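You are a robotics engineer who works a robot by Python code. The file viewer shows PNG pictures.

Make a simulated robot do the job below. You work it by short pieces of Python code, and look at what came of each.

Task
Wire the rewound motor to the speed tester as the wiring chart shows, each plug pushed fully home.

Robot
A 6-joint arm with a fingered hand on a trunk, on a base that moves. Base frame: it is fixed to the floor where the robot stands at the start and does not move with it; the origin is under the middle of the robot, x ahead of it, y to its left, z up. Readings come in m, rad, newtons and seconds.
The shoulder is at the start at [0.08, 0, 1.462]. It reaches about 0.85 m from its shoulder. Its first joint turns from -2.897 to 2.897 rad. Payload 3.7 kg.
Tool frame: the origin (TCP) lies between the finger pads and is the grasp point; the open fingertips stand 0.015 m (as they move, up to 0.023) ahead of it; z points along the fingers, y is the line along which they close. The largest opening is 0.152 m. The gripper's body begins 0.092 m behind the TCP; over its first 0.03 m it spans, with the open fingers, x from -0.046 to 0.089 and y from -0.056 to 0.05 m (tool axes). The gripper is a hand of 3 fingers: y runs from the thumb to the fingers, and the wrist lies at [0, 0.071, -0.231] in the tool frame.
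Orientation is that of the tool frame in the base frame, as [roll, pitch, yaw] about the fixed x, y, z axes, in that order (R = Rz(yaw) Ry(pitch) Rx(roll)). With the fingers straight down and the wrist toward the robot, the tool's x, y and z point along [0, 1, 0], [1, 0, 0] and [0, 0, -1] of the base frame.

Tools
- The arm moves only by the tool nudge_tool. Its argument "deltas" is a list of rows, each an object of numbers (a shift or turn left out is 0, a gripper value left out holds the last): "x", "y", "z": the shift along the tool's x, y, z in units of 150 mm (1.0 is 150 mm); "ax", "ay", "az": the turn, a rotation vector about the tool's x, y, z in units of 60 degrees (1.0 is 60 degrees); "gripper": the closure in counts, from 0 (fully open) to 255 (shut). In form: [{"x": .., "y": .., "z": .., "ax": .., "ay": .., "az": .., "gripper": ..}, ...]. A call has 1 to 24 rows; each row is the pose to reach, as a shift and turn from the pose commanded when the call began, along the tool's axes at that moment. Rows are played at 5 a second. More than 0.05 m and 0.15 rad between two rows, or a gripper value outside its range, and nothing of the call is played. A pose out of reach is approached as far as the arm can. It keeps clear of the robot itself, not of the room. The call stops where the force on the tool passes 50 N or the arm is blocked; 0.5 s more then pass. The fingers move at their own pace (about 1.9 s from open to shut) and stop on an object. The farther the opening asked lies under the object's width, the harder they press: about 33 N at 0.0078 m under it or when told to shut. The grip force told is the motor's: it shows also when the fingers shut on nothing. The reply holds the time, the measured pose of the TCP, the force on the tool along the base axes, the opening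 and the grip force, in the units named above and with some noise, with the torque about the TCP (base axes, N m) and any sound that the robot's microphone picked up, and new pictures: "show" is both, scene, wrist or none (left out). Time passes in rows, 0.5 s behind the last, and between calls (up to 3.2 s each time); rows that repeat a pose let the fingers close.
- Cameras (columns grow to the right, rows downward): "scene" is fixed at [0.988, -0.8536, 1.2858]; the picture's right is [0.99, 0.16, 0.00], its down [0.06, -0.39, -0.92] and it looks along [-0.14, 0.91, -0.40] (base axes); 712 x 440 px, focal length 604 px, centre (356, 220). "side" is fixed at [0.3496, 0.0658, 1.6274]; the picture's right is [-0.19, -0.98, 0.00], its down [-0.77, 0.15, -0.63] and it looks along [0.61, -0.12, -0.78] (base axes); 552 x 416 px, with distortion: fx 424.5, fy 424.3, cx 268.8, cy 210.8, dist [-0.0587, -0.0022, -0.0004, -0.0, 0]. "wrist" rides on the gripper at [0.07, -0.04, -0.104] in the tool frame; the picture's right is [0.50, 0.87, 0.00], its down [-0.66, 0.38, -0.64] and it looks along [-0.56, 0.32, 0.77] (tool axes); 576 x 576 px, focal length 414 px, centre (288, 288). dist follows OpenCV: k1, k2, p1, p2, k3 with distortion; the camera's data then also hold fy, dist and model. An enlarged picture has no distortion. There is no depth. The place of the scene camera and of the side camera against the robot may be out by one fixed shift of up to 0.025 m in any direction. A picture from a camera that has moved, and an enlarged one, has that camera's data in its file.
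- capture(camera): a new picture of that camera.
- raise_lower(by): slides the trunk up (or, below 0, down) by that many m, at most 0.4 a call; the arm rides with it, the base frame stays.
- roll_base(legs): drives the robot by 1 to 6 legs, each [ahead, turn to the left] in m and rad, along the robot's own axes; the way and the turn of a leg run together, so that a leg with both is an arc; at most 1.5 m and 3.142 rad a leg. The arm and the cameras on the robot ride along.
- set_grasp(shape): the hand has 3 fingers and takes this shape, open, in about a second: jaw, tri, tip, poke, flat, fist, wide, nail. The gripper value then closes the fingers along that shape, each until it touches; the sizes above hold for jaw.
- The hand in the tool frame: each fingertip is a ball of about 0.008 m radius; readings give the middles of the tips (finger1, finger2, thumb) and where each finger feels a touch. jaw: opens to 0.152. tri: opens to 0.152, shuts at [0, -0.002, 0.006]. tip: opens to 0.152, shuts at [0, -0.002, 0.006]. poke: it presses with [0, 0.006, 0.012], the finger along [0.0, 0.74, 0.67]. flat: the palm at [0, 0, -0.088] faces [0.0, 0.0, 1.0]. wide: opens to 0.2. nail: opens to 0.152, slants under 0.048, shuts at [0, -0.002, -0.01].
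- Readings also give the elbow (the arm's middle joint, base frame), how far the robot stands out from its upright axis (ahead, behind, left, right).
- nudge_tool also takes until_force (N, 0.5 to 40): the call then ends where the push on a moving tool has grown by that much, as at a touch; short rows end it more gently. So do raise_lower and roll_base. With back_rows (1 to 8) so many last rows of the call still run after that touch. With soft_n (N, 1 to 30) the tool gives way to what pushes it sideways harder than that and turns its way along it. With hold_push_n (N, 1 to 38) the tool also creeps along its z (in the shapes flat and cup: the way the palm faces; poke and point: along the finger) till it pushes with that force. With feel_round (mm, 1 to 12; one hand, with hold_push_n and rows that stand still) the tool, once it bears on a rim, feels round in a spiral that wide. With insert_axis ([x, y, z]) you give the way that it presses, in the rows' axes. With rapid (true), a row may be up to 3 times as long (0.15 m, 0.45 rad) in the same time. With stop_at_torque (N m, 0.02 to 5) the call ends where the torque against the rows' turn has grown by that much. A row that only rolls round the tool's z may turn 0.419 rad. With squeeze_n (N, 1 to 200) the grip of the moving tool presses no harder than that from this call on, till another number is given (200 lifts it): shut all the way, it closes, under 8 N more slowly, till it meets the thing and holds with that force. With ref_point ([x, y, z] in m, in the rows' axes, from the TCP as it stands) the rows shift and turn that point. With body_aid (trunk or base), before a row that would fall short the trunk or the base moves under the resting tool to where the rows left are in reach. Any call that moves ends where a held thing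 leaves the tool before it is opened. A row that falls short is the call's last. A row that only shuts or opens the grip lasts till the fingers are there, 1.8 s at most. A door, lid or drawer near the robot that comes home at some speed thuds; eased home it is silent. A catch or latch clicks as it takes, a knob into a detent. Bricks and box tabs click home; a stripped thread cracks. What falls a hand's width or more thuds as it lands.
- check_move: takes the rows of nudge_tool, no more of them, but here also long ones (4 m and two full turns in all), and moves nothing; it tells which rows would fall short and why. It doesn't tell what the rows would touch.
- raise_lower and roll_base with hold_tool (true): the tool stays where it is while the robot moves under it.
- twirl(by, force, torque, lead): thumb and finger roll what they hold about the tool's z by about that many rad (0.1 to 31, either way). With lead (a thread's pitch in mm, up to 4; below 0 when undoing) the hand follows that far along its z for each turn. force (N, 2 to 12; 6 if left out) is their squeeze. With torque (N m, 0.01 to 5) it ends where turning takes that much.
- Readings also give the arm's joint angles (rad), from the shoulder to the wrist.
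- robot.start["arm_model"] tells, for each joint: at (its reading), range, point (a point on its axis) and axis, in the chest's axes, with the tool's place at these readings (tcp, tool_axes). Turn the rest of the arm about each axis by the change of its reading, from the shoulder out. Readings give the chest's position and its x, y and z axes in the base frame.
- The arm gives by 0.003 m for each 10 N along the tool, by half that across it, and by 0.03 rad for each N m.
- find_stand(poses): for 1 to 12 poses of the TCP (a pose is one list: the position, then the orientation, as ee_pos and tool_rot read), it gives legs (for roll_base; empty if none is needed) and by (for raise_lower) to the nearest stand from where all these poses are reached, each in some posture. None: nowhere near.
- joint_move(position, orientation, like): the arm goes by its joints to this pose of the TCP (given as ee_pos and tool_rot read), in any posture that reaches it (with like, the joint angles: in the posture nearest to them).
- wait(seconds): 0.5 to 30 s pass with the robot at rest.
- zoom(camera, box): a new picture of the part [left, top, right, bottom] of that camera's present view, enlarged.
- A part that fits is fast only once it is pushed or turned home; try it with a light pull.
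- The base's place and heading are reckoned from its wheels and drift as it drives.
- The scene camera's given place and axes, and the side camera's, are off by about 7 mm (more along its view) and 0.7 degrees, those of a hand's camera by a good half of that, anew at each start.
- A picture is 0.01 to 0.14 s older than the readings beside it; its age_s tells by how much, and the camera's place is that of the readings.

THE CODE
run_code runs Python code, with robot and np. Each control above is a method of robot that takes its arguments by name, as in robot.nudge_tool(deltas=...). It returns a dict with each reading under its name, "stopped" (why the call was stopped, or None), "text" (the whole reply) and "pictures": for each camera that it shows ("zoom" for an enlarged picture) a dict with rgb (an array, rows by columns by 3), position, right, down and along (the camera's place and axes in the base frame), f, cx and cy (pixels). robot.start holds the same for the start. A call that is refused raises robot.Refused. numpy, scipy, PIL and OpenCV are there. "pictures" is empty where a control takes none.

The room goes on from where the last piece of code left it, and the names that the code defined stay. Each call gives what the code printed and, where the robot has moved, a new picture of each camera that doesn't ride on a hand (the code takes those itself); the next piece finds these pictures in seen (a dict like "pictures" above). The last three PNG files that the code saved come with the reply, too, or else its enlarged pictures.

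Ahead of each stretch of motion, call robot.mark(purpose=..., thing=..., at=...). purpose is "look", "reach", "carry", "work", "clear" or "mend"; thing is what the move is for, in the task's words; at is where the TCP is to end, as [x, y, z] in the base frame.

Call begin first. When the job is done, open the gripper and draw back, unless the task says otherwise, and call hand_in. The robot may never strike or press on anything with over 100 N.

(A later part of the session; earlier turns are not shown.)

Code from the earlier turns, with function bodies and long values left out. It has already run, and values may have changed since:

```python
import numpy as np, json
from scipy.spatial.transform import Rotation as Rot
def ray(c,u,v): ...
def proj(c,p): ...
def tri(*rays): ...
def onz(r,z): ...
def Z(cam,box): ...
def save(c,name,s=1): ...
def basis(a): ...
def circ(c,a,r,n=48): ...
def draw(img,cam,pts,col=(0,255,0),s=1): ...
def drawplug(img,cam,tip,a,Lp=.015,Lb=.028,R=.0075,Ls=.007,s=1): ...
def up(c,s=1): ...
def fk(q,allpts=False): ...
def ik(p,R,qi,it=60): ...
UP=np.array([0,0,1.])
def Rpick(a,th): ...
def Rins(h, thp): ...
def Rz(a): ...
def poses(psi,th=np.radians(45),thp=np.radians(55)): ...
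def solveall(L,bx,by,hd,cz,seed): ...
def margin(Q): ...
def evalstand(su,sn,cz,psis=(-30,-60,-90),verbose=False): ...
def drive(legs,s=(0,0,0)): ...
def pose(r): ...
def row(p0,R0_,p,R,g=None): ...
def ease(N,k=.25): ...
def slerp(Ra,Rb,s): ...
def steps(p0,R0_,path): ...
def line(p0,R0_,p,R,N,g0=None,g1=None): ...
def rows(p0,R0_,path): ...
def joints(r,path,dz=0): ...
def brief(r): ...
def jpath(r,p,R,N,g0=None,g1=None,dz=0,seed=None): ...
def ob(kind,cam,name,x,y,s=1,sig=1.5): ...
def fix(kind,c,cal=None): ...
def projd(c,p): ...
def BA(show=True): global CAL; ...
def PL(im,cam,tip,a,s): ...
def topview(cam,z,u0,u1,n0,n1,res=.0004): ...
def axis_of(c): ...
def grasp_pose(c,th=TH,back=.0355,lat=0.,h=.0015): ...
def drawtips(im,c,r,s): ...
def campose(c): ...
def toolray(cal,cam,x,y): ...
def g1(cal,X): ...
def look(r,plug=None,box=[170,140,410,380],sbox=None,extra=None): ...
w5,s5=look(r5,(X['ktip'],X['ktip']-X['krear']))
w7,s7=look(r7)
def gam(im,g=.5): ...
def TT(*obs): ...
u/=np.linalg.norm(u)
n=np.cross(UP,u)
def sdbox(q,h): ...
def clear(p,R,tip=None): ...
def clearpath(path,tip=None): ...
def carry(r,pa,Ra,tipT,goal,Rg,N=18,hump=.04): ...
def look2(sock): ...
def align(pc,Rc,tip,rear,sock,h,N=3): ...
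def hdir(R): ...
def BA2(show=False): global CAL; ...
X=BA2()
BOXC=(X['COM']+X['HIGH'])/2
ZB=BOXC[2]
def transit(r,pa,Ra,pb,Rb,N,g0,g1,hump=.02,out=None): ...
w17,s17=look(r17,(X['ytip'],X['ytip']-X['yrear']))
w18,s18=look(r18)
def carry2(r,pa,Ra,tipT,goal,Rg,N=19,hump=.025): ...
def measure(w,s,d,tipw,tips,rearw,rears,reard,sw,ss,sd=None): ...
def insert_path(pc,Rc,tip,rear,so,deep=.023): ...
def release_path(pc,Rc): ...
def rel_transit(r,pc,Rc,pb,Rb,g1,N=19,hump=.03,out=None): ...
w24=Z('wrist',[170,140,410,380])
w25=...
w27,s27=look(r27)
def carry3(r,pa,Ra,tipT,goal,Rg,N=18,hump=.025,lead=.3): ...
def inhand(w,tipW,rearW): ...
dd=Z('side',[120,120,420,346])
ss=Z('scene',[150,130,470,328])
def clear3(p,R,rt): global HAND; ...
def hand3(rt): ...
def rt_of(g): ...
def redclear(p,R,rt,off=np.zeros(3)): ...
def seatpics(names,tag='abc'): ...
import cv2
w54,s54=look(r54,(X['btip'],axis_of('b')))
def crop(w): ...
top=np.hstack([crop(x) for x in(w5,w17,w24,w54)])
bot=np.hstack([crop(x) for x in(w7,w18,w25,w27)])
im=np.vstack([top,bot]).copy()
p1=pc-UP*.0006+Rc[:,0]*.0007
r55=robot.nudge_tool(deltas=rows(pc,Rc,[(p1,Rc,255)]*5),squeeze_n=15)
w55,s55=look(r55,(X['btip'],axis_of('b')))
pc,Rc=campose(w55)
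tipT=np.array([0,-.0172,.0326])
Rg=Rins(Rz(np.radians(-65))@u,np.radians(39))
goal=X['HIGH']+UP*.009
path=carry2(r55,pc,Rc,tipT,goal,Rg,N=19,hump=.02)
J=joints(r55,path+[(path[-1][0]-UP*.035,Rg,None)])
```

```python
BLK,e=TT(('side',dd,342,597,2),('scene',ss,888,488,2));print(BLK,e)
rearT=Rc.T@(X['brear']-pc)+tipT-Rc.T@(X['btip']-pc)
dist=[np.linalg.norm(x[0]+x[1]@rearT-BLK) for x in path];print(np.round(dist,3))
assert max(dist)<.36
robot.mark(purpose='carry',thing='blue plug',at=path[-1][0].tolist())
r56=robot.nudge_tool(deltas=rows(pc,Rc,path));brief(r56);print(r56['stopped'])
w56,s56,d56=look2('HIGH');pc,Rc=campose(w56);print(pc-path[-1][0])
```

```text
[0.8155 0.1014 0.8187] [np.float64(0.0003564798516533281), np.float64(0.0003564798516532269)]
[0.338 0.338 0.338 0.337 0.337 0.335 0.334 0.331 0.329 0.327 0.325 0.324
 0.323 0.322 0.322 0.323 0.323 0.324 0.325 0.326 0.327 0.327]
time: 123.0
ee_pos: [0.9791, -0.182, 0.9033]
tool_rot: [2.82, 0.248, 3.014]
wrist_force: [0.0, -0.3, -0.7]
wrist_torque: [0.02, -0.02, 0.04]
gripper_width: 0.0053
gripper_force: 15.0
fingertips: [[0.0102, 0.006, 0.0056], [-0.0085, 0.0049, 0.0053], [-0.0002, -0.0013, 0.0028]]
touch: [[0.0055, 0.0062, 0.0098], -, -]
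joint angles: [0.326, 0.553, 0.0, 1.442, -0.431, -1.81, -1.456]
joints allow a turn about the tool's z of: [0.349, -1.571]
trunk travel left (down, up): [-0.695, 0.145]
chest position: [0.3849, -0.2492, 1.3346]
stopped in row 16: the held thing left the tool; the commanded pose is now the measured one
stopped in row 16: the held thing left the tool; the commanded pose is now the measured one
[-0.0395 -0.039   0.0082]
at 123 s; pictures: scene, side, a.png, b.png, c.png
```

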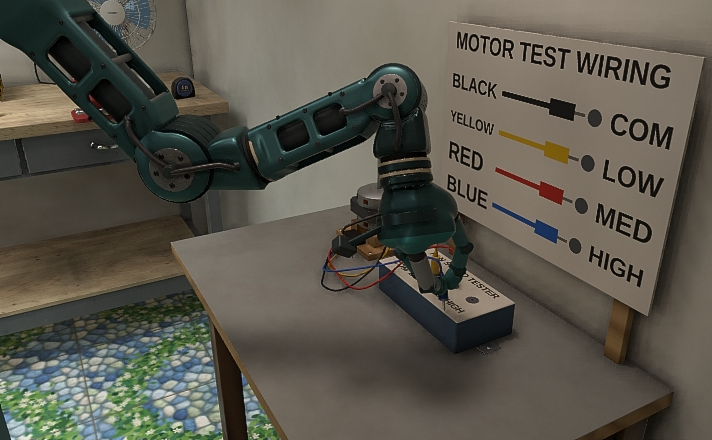

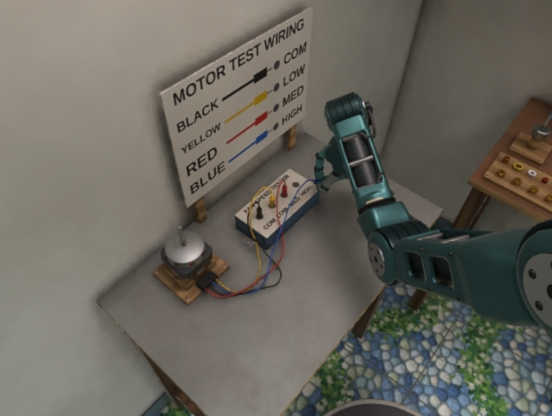

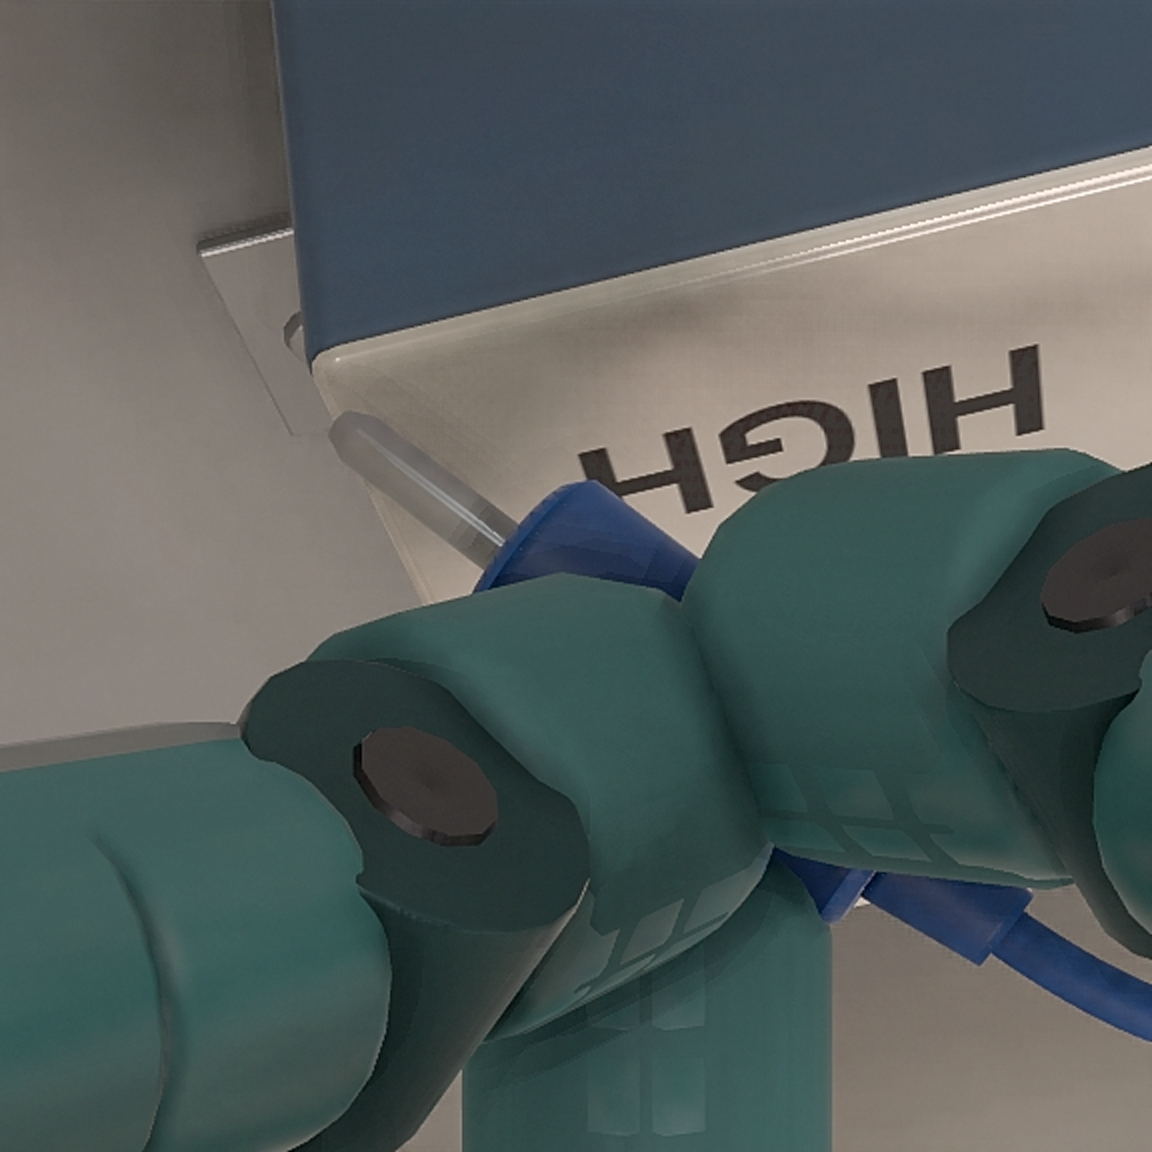

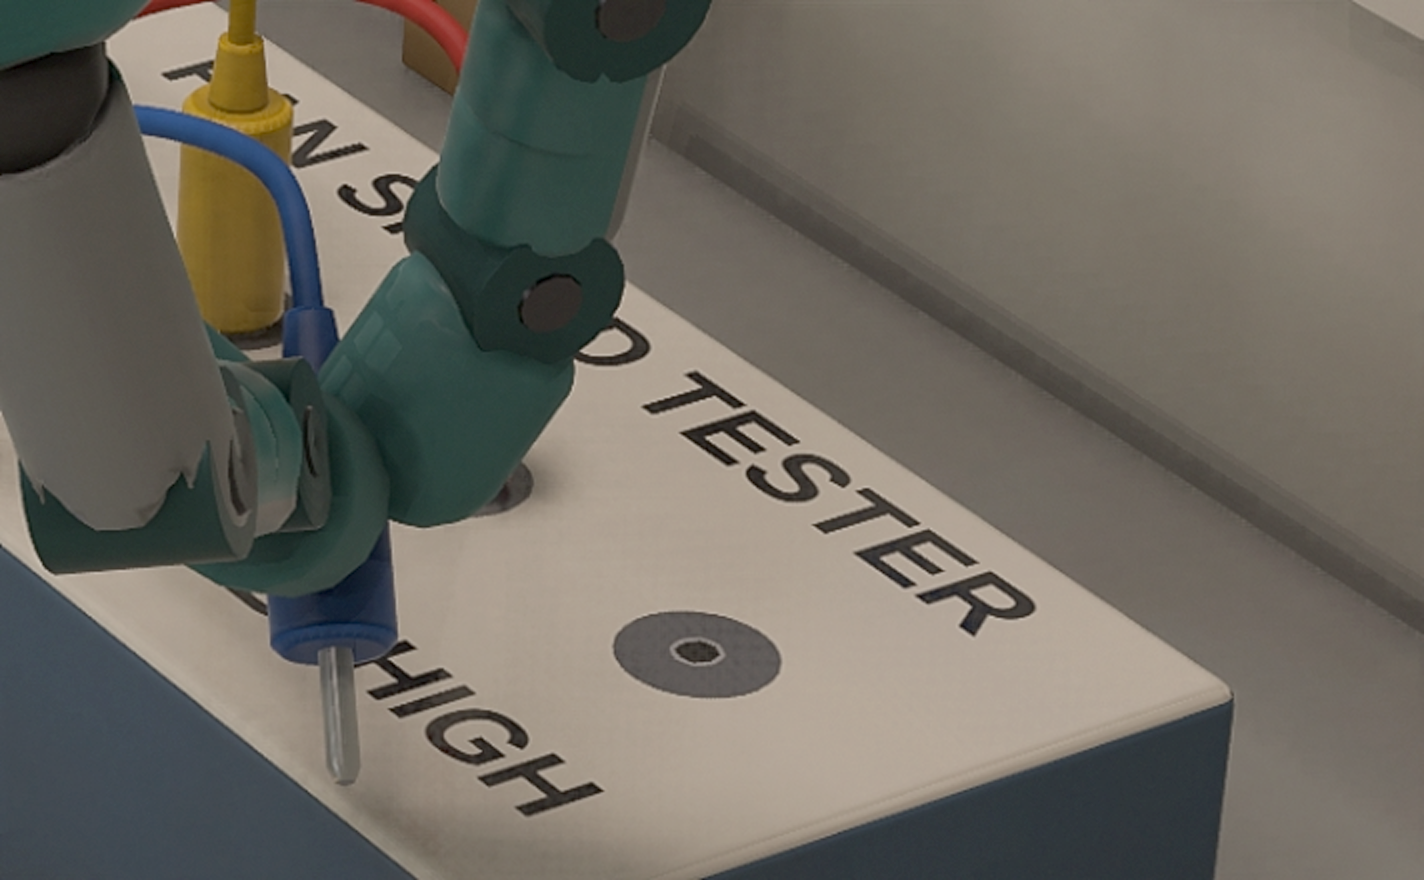

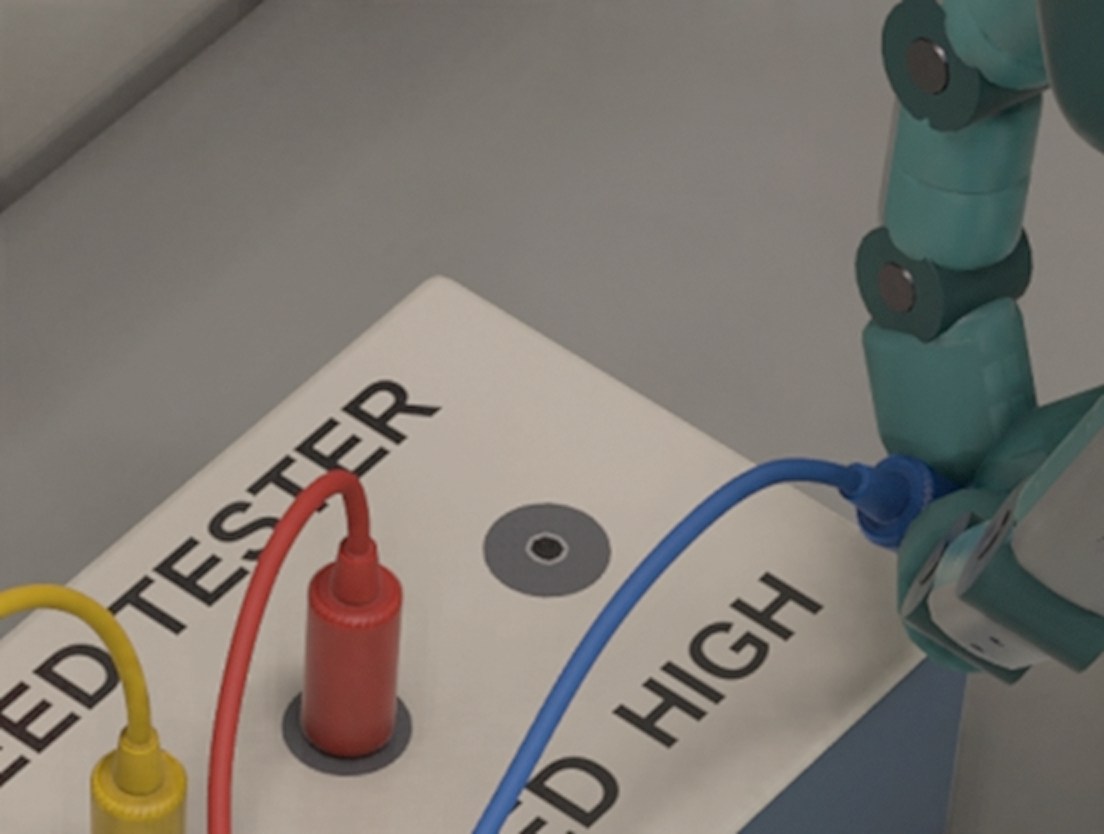

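```python
tip,e1=TT(('wrist',w56,343,428,2),('scene',s56,342,778,2));rear,e2=TT(('wrist',w56,1005,927,2),('scene',s56,309,313,2),('side',d56,852,481,2))
print(tip,rear,np.round(e1,4),np.round(e2,4),np.linalg.norm(tip-rear),(tip-rear)/np.linalg.norm(tip-rear))
print('tool tip',Rc.T@(tip-pc),'rear',Rc.T@(rear-pc));inhand(w56,tip,rear)
dd=Z('side',[170,150,350,320]);save(gam(up(dd,2),.7),'a.png')
ss=Z('scene',[300,200,490,330]);save(gam(up(ss,2),.7),'b.png')
ww=robot.capture(camera='wrist')['pictures']['wrist'];save(gam(up(ww,2),.75),'c.png')
```

```text
[ 0.9879 -0.1936  0.8718] [ 0.9819 -0.1583  0.9055] [0.0004 0.0004] [0.0007 0.0004 0.0004] 0.04917491494345898 [ 0.1211 -0.717  -0.6865]
tool tip [-0.0016 -0.02    0.028 ] rear [0.0002 0.0236 0.0054]
axis at fingers [-0.0004  0.0093  0.0128] D 0.008264649097078644 from rear 0.016118703420080403 angle 27.415112513168093
at 123 s; pictures: a.png, b.png, c.png
```

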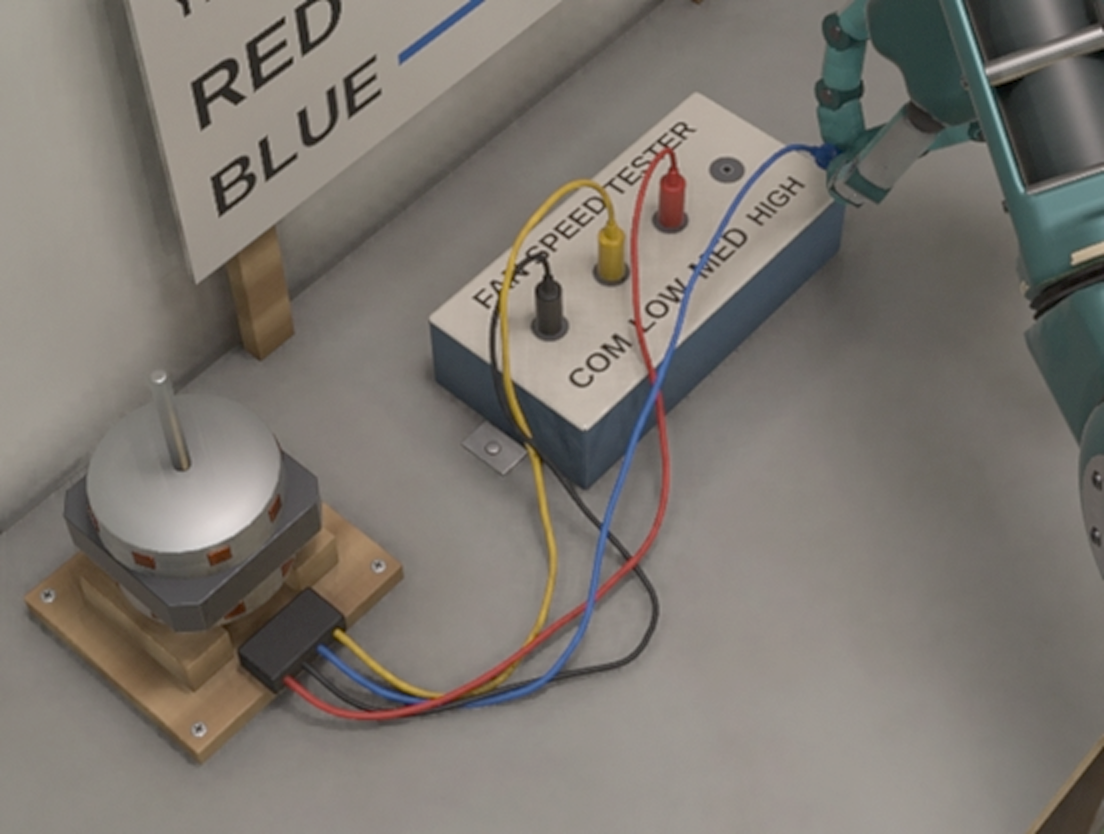

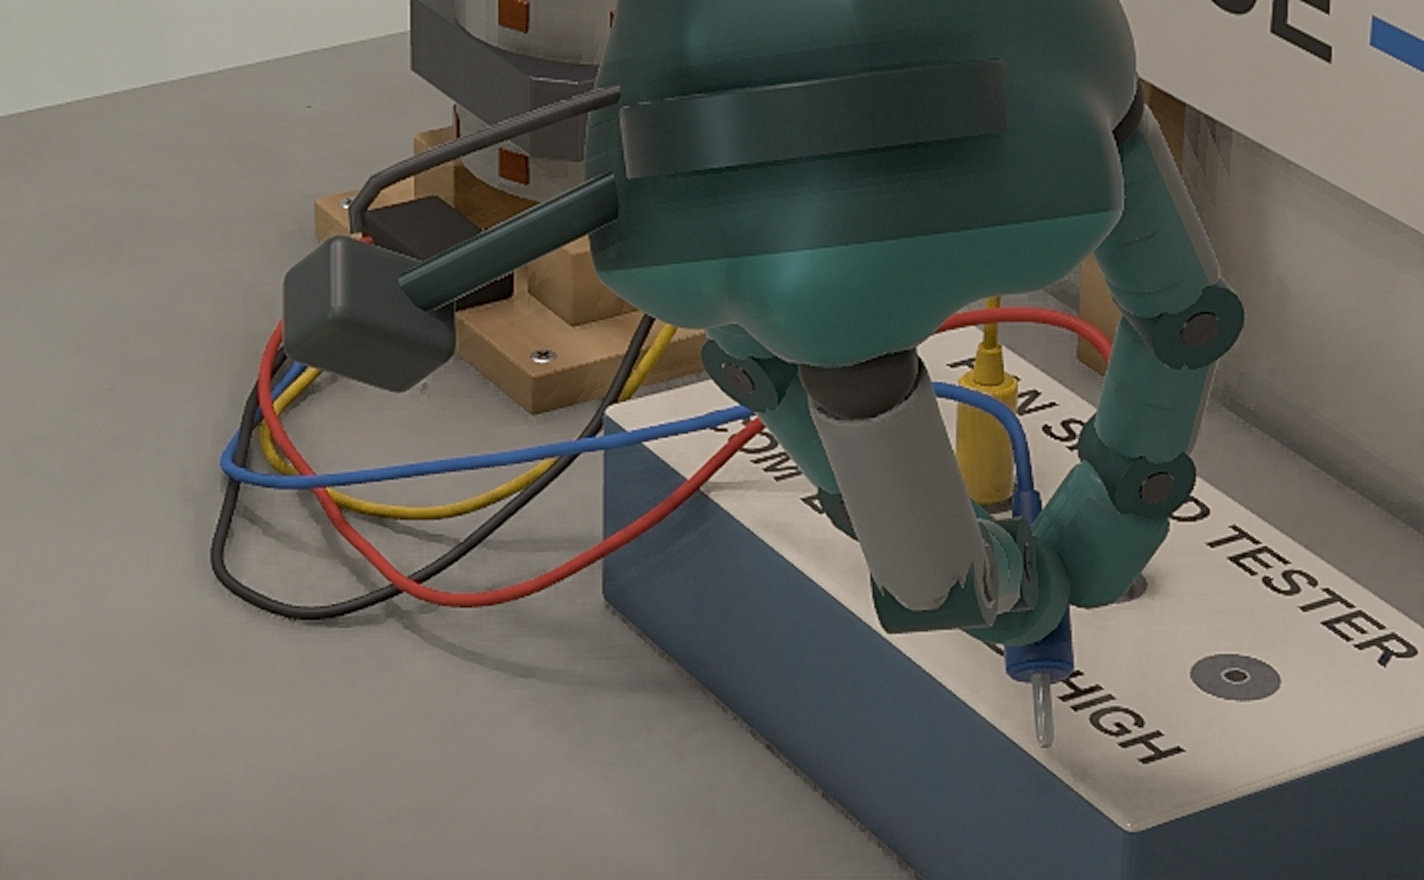

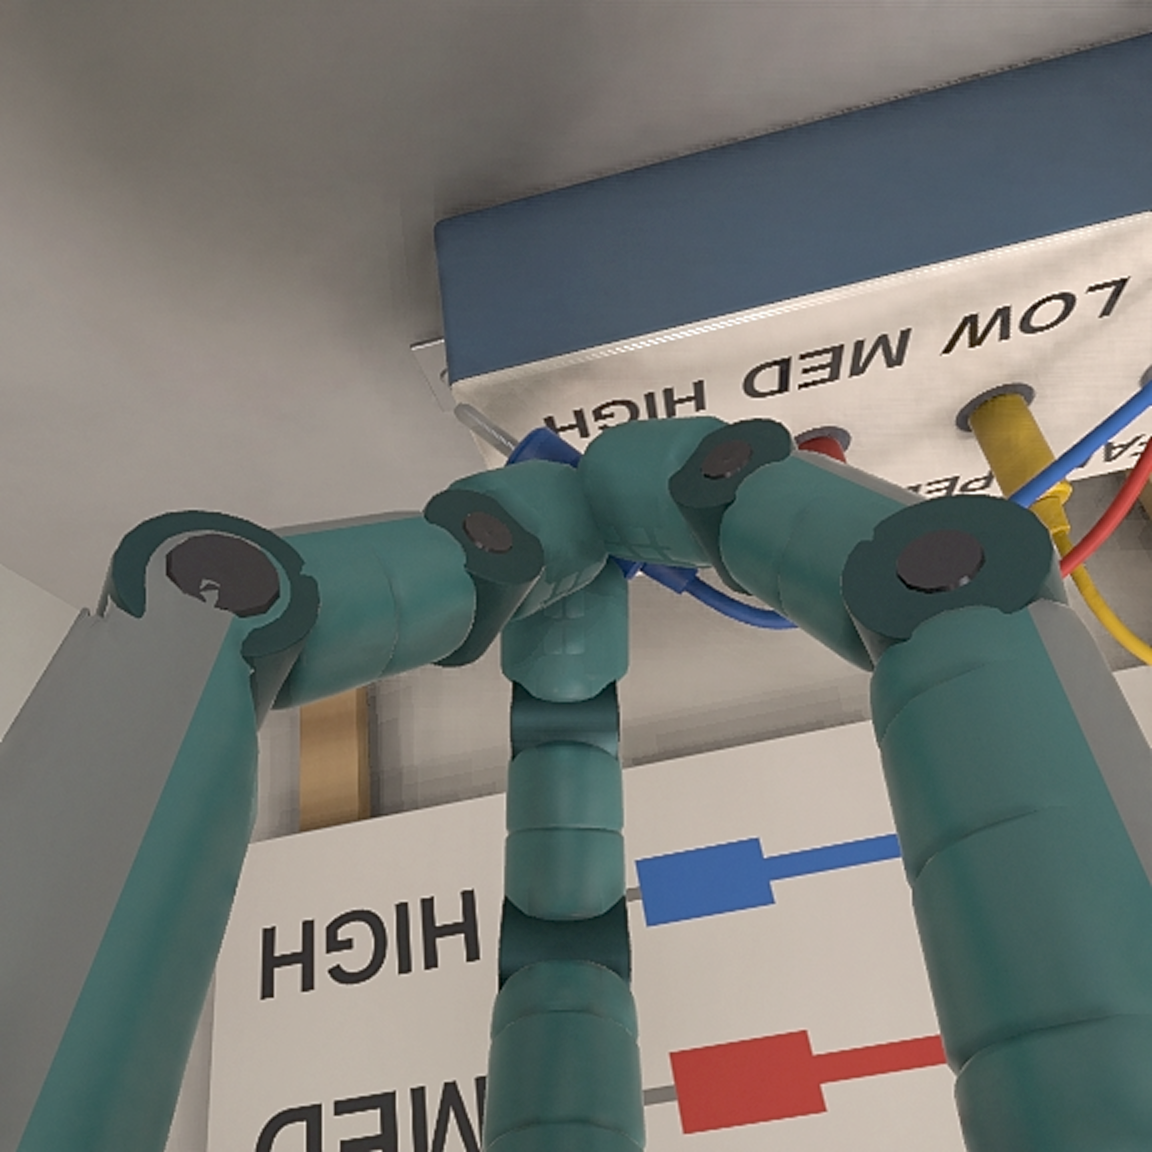

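```python
c=robot.capture(camera='wrist');print(c['text'][:600])
w57=Z('wrist',[170,130,370,330]);a=up(w56,1).astype(float);b=up(w57,1).astype(float);print('diff',np.abs(a-b).mean())
tipT=Rc.T@(tip-pc);rearT=Rc.T@(rear-pc);axT=(tipT-rearT)/np.linalg.norm(tipT-rearT)
FL=np.array([0,.0055,.0055])
for psi in(-65,-80,-90):
  for th in(28,32,36,40):
    Rg=Rins(Rz(np.radians(psi))@u,np.radians(th));out=[]
    for dep in(.004,.010,.0145):
        p=X['HIGH']-UP*dep-Rg@tipT;out.append(clear(p,Rg)['box'][0])
    print(psi,th,out,clear(p,Rg)['MED'],np.round(joints(r56,line(pc,Rc,p,Rg,5))[-1],2),'tilt',round(np.degrees(np.arccos(-(Rg@axT)[2])),1))
print('hdir now',np.degrees(np.arctan2(*hdir(Rc)[1::-1])),'th now',np.degrees(np.arcsin(-Rc[2,2])))
```

```text
taken
diff 6.279318978266461
-65 28 [0.0013, -0.0045, -0.008] (0.0188, 'finger') [ 0.57  0.61  0.95  0.37 -1.45 -1.27  0.  ] tilt 2.1
-65 32 [0.0048, -0.001, -0.0055] (0.016, 'finger') [ 0.54  0.63  0.97  0.3  -1.49 -1.23  0.  ] tilt 5.0
-65 36 [0.008, 0.0026, -0.0019] (0.0125, 'finger') [ 0.51  0.65  0.98  0.23 -1.54 -1.19  0.  ] tilt 8.8
-65 40 [0.0114, 0.0058, 0.0018] (0.009, 'finger') [ 0.48  0.67  0.98  0.16 -1.58 -1.16  0.  ] tilt 12.8
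-80 28 [0.0026, -0.0021, -0.0058] (0.0104, 'finger') [ 0.52  0.45  1.24  0.31 -1.46 -0.94  0.  ] tilt 2.1
-80 32 [0.0057, 0.0002, -0.0034] (0.0073, 'finger') [ 0.49  0.48  1.24  0.25 -1.52 -0.9   0.  ] tilt 5.0
-80 36 [0.009, 0.0031, -0.0011] (0.0042, 'finger') [ 0.47  0.51  1.22  0.19 -1.58 -0.87  0.  ] tilt 8.8
-80 40 [0.0124, 0.0064, 0.0019] (0.0013, 'finger') [ 0.44  0.55  1.2   0.13 -1.63 -0.84  0.  ] tilt 12.8
-90 28 [0.0029, -0.0017, -0.0058] (0.0043, 'finger') [ 0.47  0.37  1.37  0.25 -1.45 -0.71  0.  ] tilt 2.1
-90 32 [0.0059, 0.0005, -0.003] (0.0016, 'finger') [ 0.45  0.41  1.36  0.2  -1.52 -0.68  0.  ] tilt 5.0
-90 36 [0.0091, 0.0033, -0.0009] (-0.0008, 'finger') [ 0.42  0.45  1.33  0.15 -1.59 -0.65  0.  ] tilt 8.8
-90 40 [0.0124, 0.0065, 0.002] (-0.0027, 'finger') [ 0.4   0.49  1.3   0.11 -1.65 -0.63  0.  ] tilt 12.8
hdir now -133.72433820131133 th now 66.82625155776716
at 123 s; pictures: 389_zoom.png
```

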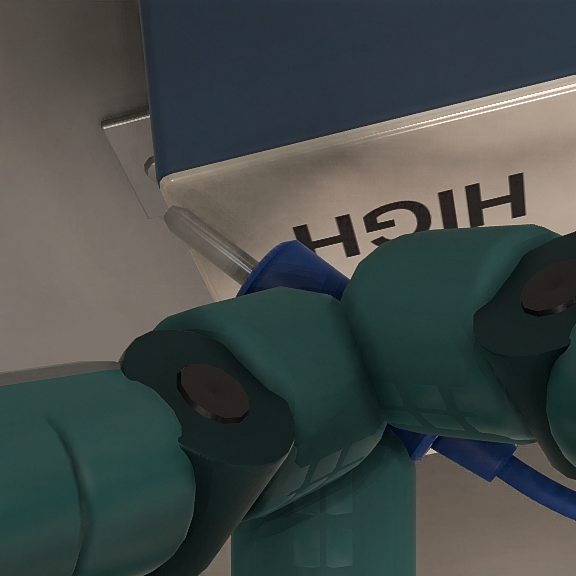

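```python
Rg=Rins(Rz(np.radians(-78))@u,np.radians(30));goal=X['HIGH']+UP*.008
def yawpitch(R):   # yaw of the finger line, roll of it, and pitch about it
    x=R[:,0];yaw=np.arctan2(x[1],x[0]);el=np.arcsin(x[2])
    B=Rz(yaw)@Rot.from_rotvec([0,-el,0]).as_matrix();return yaw,el,Rot.from_matrix(B.T@R).as_rotvec()[0]
def ypR(yaw,el,a): return Rz(yaw)@Rot.from_rotvec([0,-el,0]).as_matrix()@Rot.from_rotvec([a,0,0]).as_matrix()
A0=np.array(yawpitch(Rc));A1=np.array(yawpitch(Rg));print(np.degrees(A0),np.degrees(A1))
N=14;path=[]
for s in ease(N):
    sy=1-(1-s)**1.6;R=ypR(A0[0]+(A1[0]-A0[0])*sy,A0[1]+(A1[1]-A0[1])*sy,A0[2]+(A1[2]-A0[2])*s)
    t=tip+(goal-tip)*[s,s,s*s];path.append((t-R@tipT,R,None))
print(steps(pc,Rc,path),clearpath(path,tipT));J=joints(r56,path);print(np.round(J[::2],2))
print(np.round([np.linalg.norm(x[0]+x[1]@rearT-BLK) for x in path],3))
ck=robot.check_move(deltas=rows(pc,Rc,path))['text'];print(ck[:200])
```

```text
[172.6703 -14.251  161.5326] [139.4815   0.     120.    ]
(np.float64(0.005444947258550887), 0.09153958460209895) {'table': (0.0588, 'pin', 13), 'box': (0.006, 'pin', 13), 'chart': (0.1064, 'finger', 13), 'motor': (0.2132, 'finger', 13), 'COM': (0.0919, 'finger', 13), 'LOW': (0.0507, 'finger', 13), 'MED': (0.0146, 'finger', 13)}
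[[ 0.34  0.56  1.42 -0.41 -1.81 -1.44  0.  ]
 [ 0.36  0.6   1.36 -0.32 -1.84 -1.34  0.  ]
 [ 0.4   0.62  1.3  -0.19 -1.85 -1.21  0.  ]
 [ 0.44  0.61  1.29 -0.05 -1.83 -1.1   0.  ]
 [ 0.47  0.57  1.3   0.08 -1.77 -1.    0.  ]
 [ 0.5   0.52  1.3   0.19 -1.68 -0.94  0.  ]
 [ 0.51  0.49  1.3   0.27 -1.59 -0.94  0.  ]]
[0.321 0.321 0.323 0.324 0.325 0.326 0.327 0.328 0.328 0.327 0.326 0.325
 0.325 0.324]
every row is in reach
fingertips at the last pose, as now bent (base frame): [[1.012, -0.129, 0.895], [1.027, -0.141, 0.895], [1.016, -0.139, 0.891]]
at 123 s; pictures: scene, side
```

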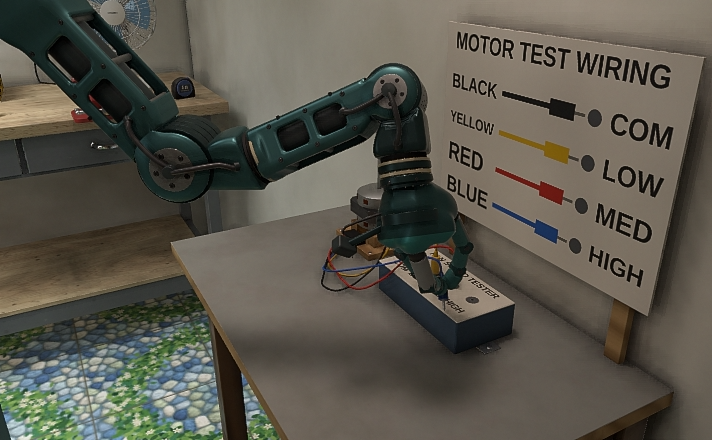

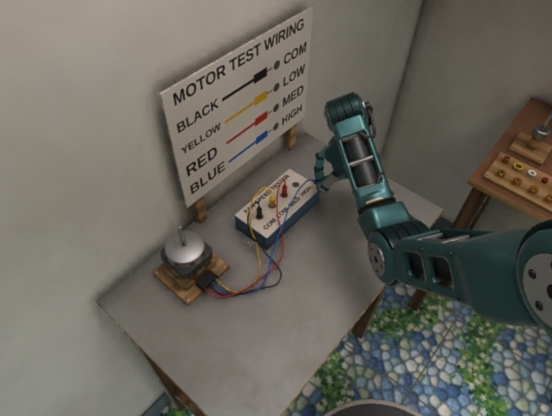

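```python
robot.mark(purpose='carry',thing='blue plug',at=path[-1][0].tolist())
r57=robot.nudge_tool(deltas=rows(pc,Rc,path));brief(r57);print(r57['stopped'])
w58,s58,d58=look2('HIGH');pc,Rc=campose(w58);print(pc-path[-1][0])
```

```text
time: 126.6
ee_pos: [1.0161, -0.142, 0.8924]
tool_rot: [2.098, -0.002, 2.434]
wrist_force: [-0.6, 0.1, 0.3]
wrist_torque: [-0.05, 0.01, 0.01]
gripper_width: 0.0052
gripper_force: 15.0
fingertips: [[0.0083, 0.0046, 0.0058], [-0.0085, 0.0049, 0.0053], [-0.0002, -0.0013, 0.0028]]
touch: [[0.0046, 0.0054, 0.009], -, -]
joint angles: [0.513, 0.482, 0.0, 1.307, 0.284, -1.588, -0.934]
joints allow a turn about the tool's z of: [4.014, -1.745]
trunk travel left (down, up): [-0.695, 0.145]
chest position: [0.3875, -0.2515, 1.3344]
None
[ 0.0004 -0.0024  0.0019]
at 127 s; pictures: scene, side, a.png, b.png, c.png
```

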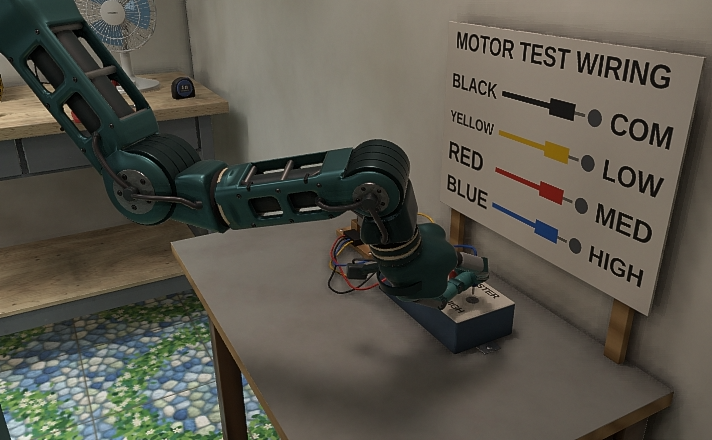

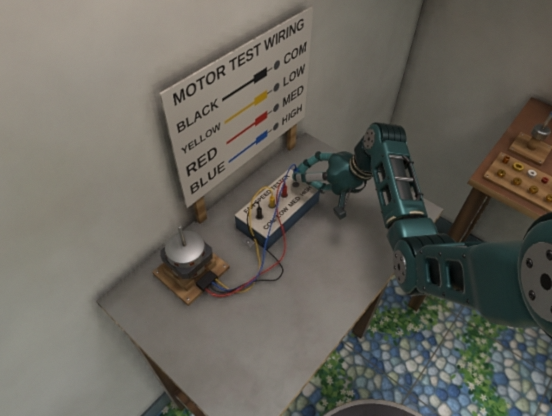

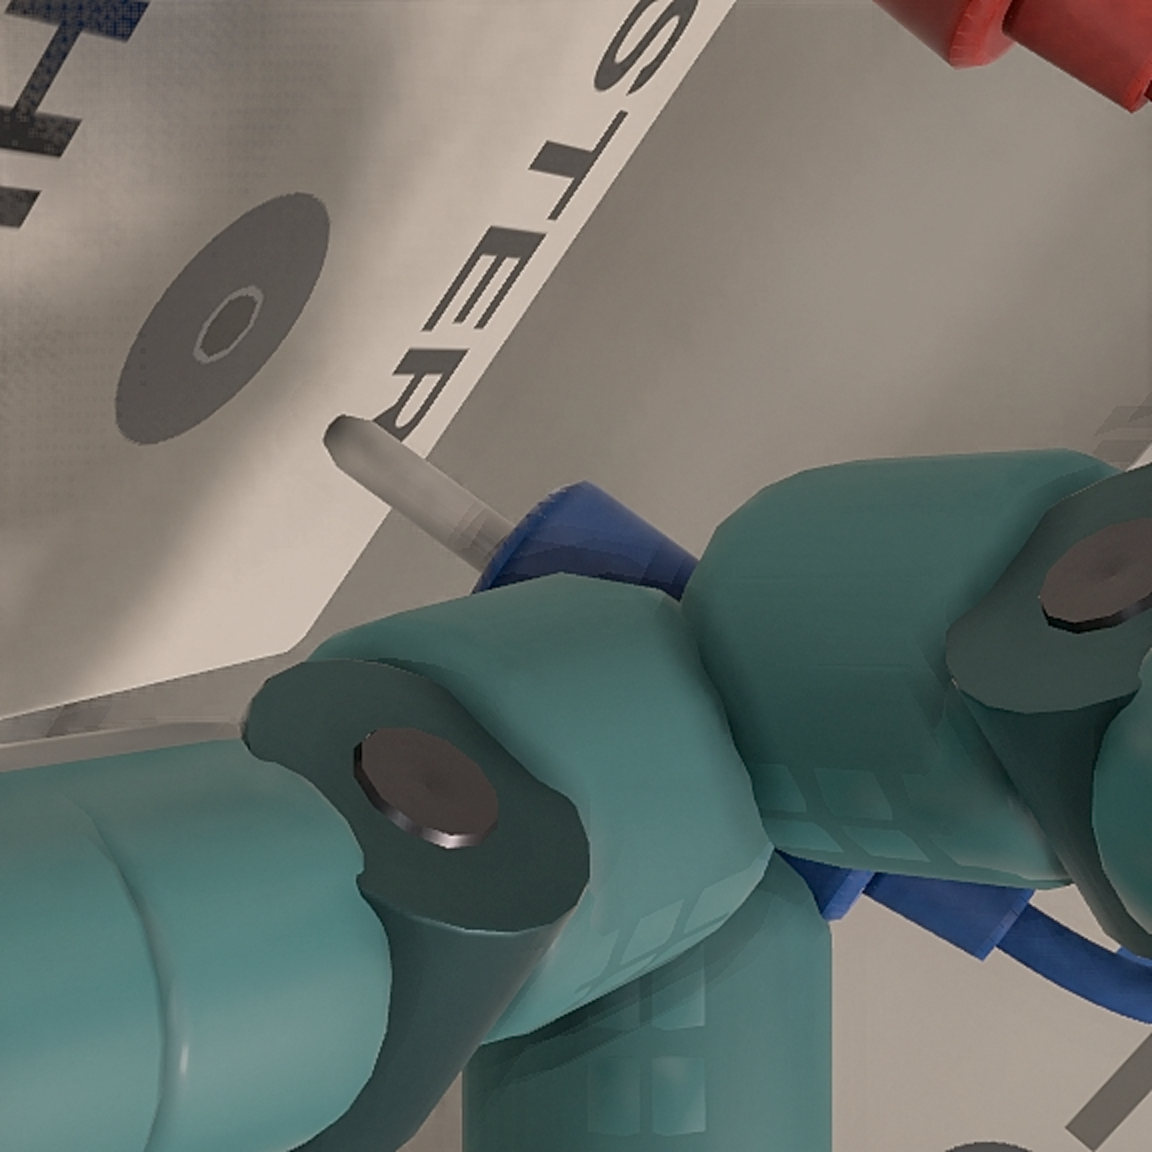

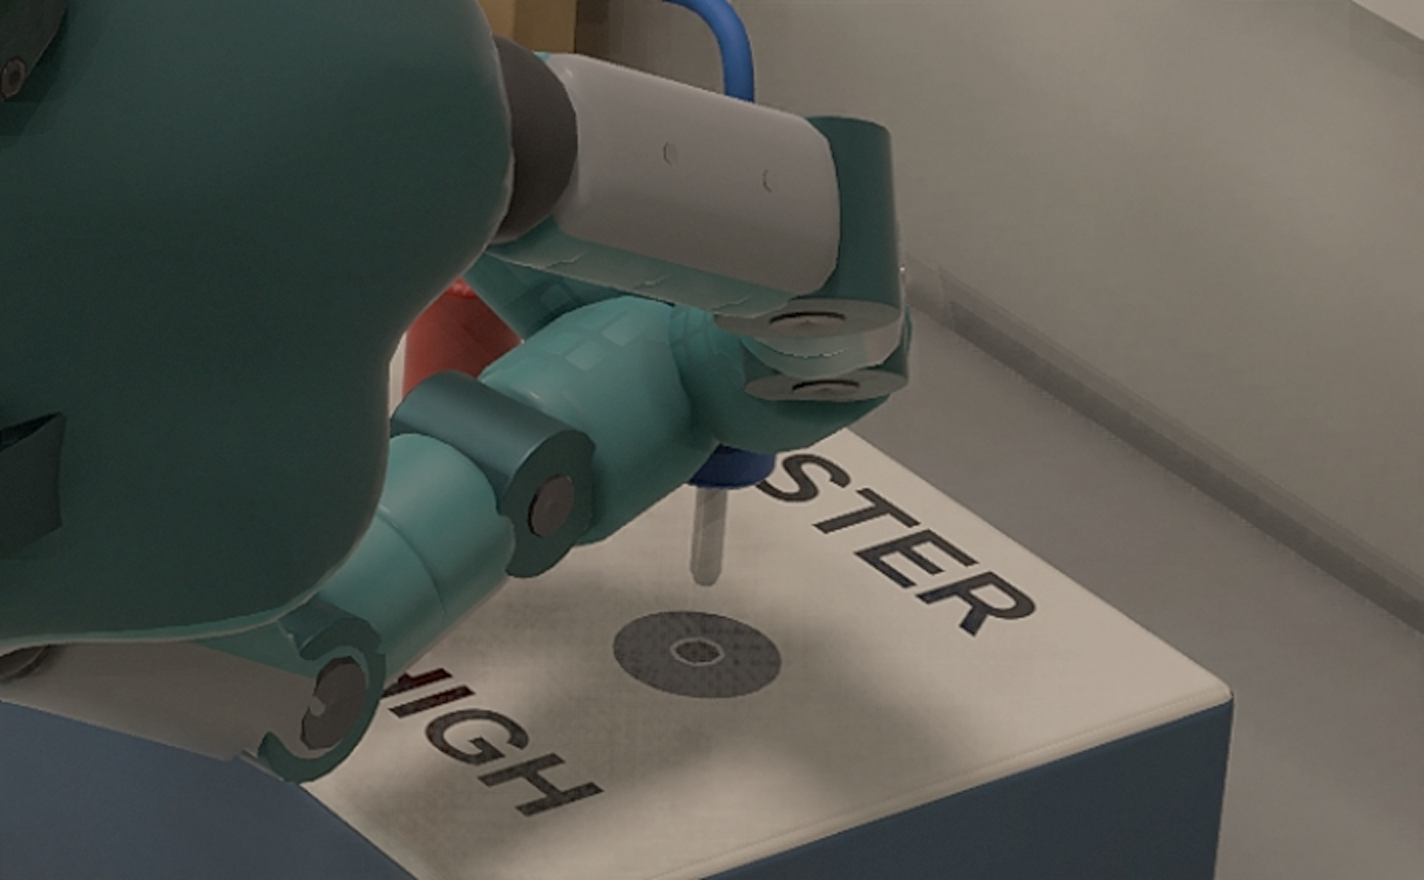

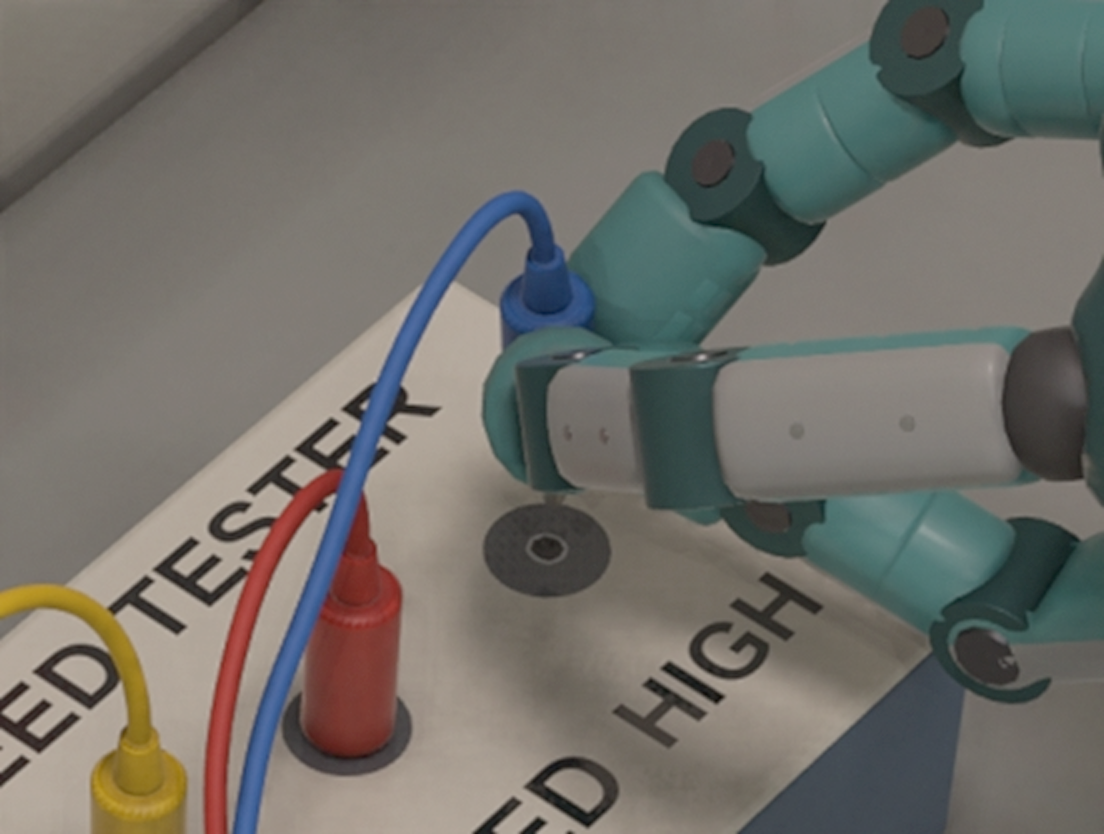

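```python
tip,e1=TT(('wrist',w58,338,430,2),('scene',s58,705,581,2),('side',d58,552,503,2))
so,e3=TT(('wrist',w58,228,324,2),('scene',s58,697,652,2),('side',d58,547,547,2))
rear,e2=TT(('wrist',w58,1010,925,2),('side',d58,544,256,2))
tip2=TT(('wrist',w58,338,430,2),('scene',s58,705,581,2))[0];so2=TT(('wrist',w58,228,324,2),('scene',s58,697,652,2))[0]
print(tip-so,tip2-so2,so-X['HIGH'],np.round(e1,4),np.round(e3,4),np.round(e2,4))
ax=(tip-rear)/np.linalg.norm(tip-rear);print(np.linalg.norm(tip-rear),ax,'along h',ax@hdir(Rc),'along x',ax@Rc[:,0])
print('tool tip',Rc.T@(tip-pc),'rear',Rc.T@(rear-pc));inhand(w58,tip,rear)
print('by earlier in-hand axis',(Rc@axT)@hdir(Rc),(Rc@axT)@Rc[:,0])
```

```text
[ 0.0002 -0.0004  0.0092] [ 0.0003 -0.0005  0.0093] [ 0.0002 -0.0008  0.    ] [0.0012 0.0006 0.0009] [0.0011 0.0006 0.0008] [0.0009 0.0009]
0.04914148934208853 [-0.0187 -0.0753 -0.997 ] along h 0.06941954544273743 along x -0.03669161832489172
tool tip [-0.0008 -0.02    0.0292] rear [0.001  0.024  0.0075]
axis at fingers [0.0004 0.0099 0.0144] D 0.009962747536520863 from rear 0.015777338280446716 angle 26.195167643151418
by earlier in-hand axis 0.048179416949571965 -0.03608013441175996
at 127 s; pictures: none, as the robot has not moved
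```

```python
tipT=Rc.T@(tip-pc);aT=Rc.T@ax*.5+axT*.5;aT/=np.linalg.norm(aT);CT=tipT-aT*.0335
hh=hdir(Rc);R1=Rot.from_rotvec(np.cross(Rc[:,0]*((Rc@aT)@Rc[:,0]),-UP)).as_matrix()@Rc
print('lateral tilt after',(R1@aT)@R1[:,0])
def hp(d,dth,wc):
    R=R1@Rot.from_rotvec([np.radians(dth),0,0]).as_matrix()
    pa=so-UP*d-R@tipT; pb_=so+UP*(.0335-d)-hh*.0006-R@CT
    return pa*(1-wc)+pb_*wc,R,255
plan=[(-.006,0,0),(-.003,0,0),(-.0005,0,0),(.002,0,0),(.004,1,.4),(.006,2.5,.8),(.008,4.5,1),(.010,6.5,1),(.012,8,1),(.0135,9,1)]
path=[hp(*x) for x in plan]
for x,pl in zip(path,plan):print(pl,round(np.degrees(np.arcsin(-x[1][2,2])),1),clear(x[0],x[1])['box'],clear(x[0],x[1])['MED'])
robot.mark(purpose='work',thing='blue plug',at=path[-1][0].tolist())
r58=robot.nudge_tool(deltas=rows(pc,Rc,path),until_force=7);brief(r58);print(r58['stopped'])
w59,s59,d59=look2('HIGH');pc,Rc=campose(w59);print(pc-path[-1][0])
```

```text
lateral tilt after -0.036387937387828695
(-0.006, 0, 0) 30.2 (0.0146, 'thumb') (0.0173, 'finger')
(-0.003, 0, 0) 30.2 (0.0117, 'thumb') (0.0163, 'finger')
(-0.0005, 0, 0) 30.2 (0.0093, 'thumb') (0.0157, 'finger')
(0.002, 0, 0) 30.2 (0.007, 'thumb') (0.0154, 'finger')
(0.004, 1, 0.4) 31.2 (0.0062, 'thumb') (0.0147, 'finger')
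(0.006, 2.5, 0.8) 32.6 (0.0062, 'thumb') (0.0142, 'finger')
(0.008, 4.5, 1) 34.6 (0.0068, 'thumb') (0.0137, 'finger')
(0.01, 6.5, 1) 36.6 (0.0069, 'thumb') (0.0128, 'finger')
(0.012, 8, 1) 38.1 (0.0062, 'thumb') (0.012, 'finger')
(0.0135, 9, 1) 39.1 (0.0056, 'thumb') (0.0115, 'finger')
time: 129.1
ee_pos: [1.0162, -0.1422, 0.8749]
tool_rot: [2.248, -0.037, 2.439]
wrist_force: [-1.4, -1.3, 4.3]
wrist_torque: [0.06, -0.05, 0.01]
gripper_width: 0.0052
gripper_force: 15.6
fingertips: [[0.0102, 0.0056, 0.0047], [-0.0085, 0.0049, 0.0053], [-0.0002, -0.0013, 0.0028]]
touch: [[0.0056, 0.0069, 0.0102], [-0.0065, 0.0062, 0.0101], -]
joint angles: [0.475, 0.562, 0.0, 1.178, 0.18, -1.651, -0.906]
joints allow a turn about the tool's z of: [4.014, -1.92]
trunk travel left (down, up): [-0.695, 0.145]
chest position: [0.387, -0.2512, 1.3349]
None
[-0.0014  0.0008  0.0003]
at 129 s; pictures: scene, side, a.png, b.png, c.png
```

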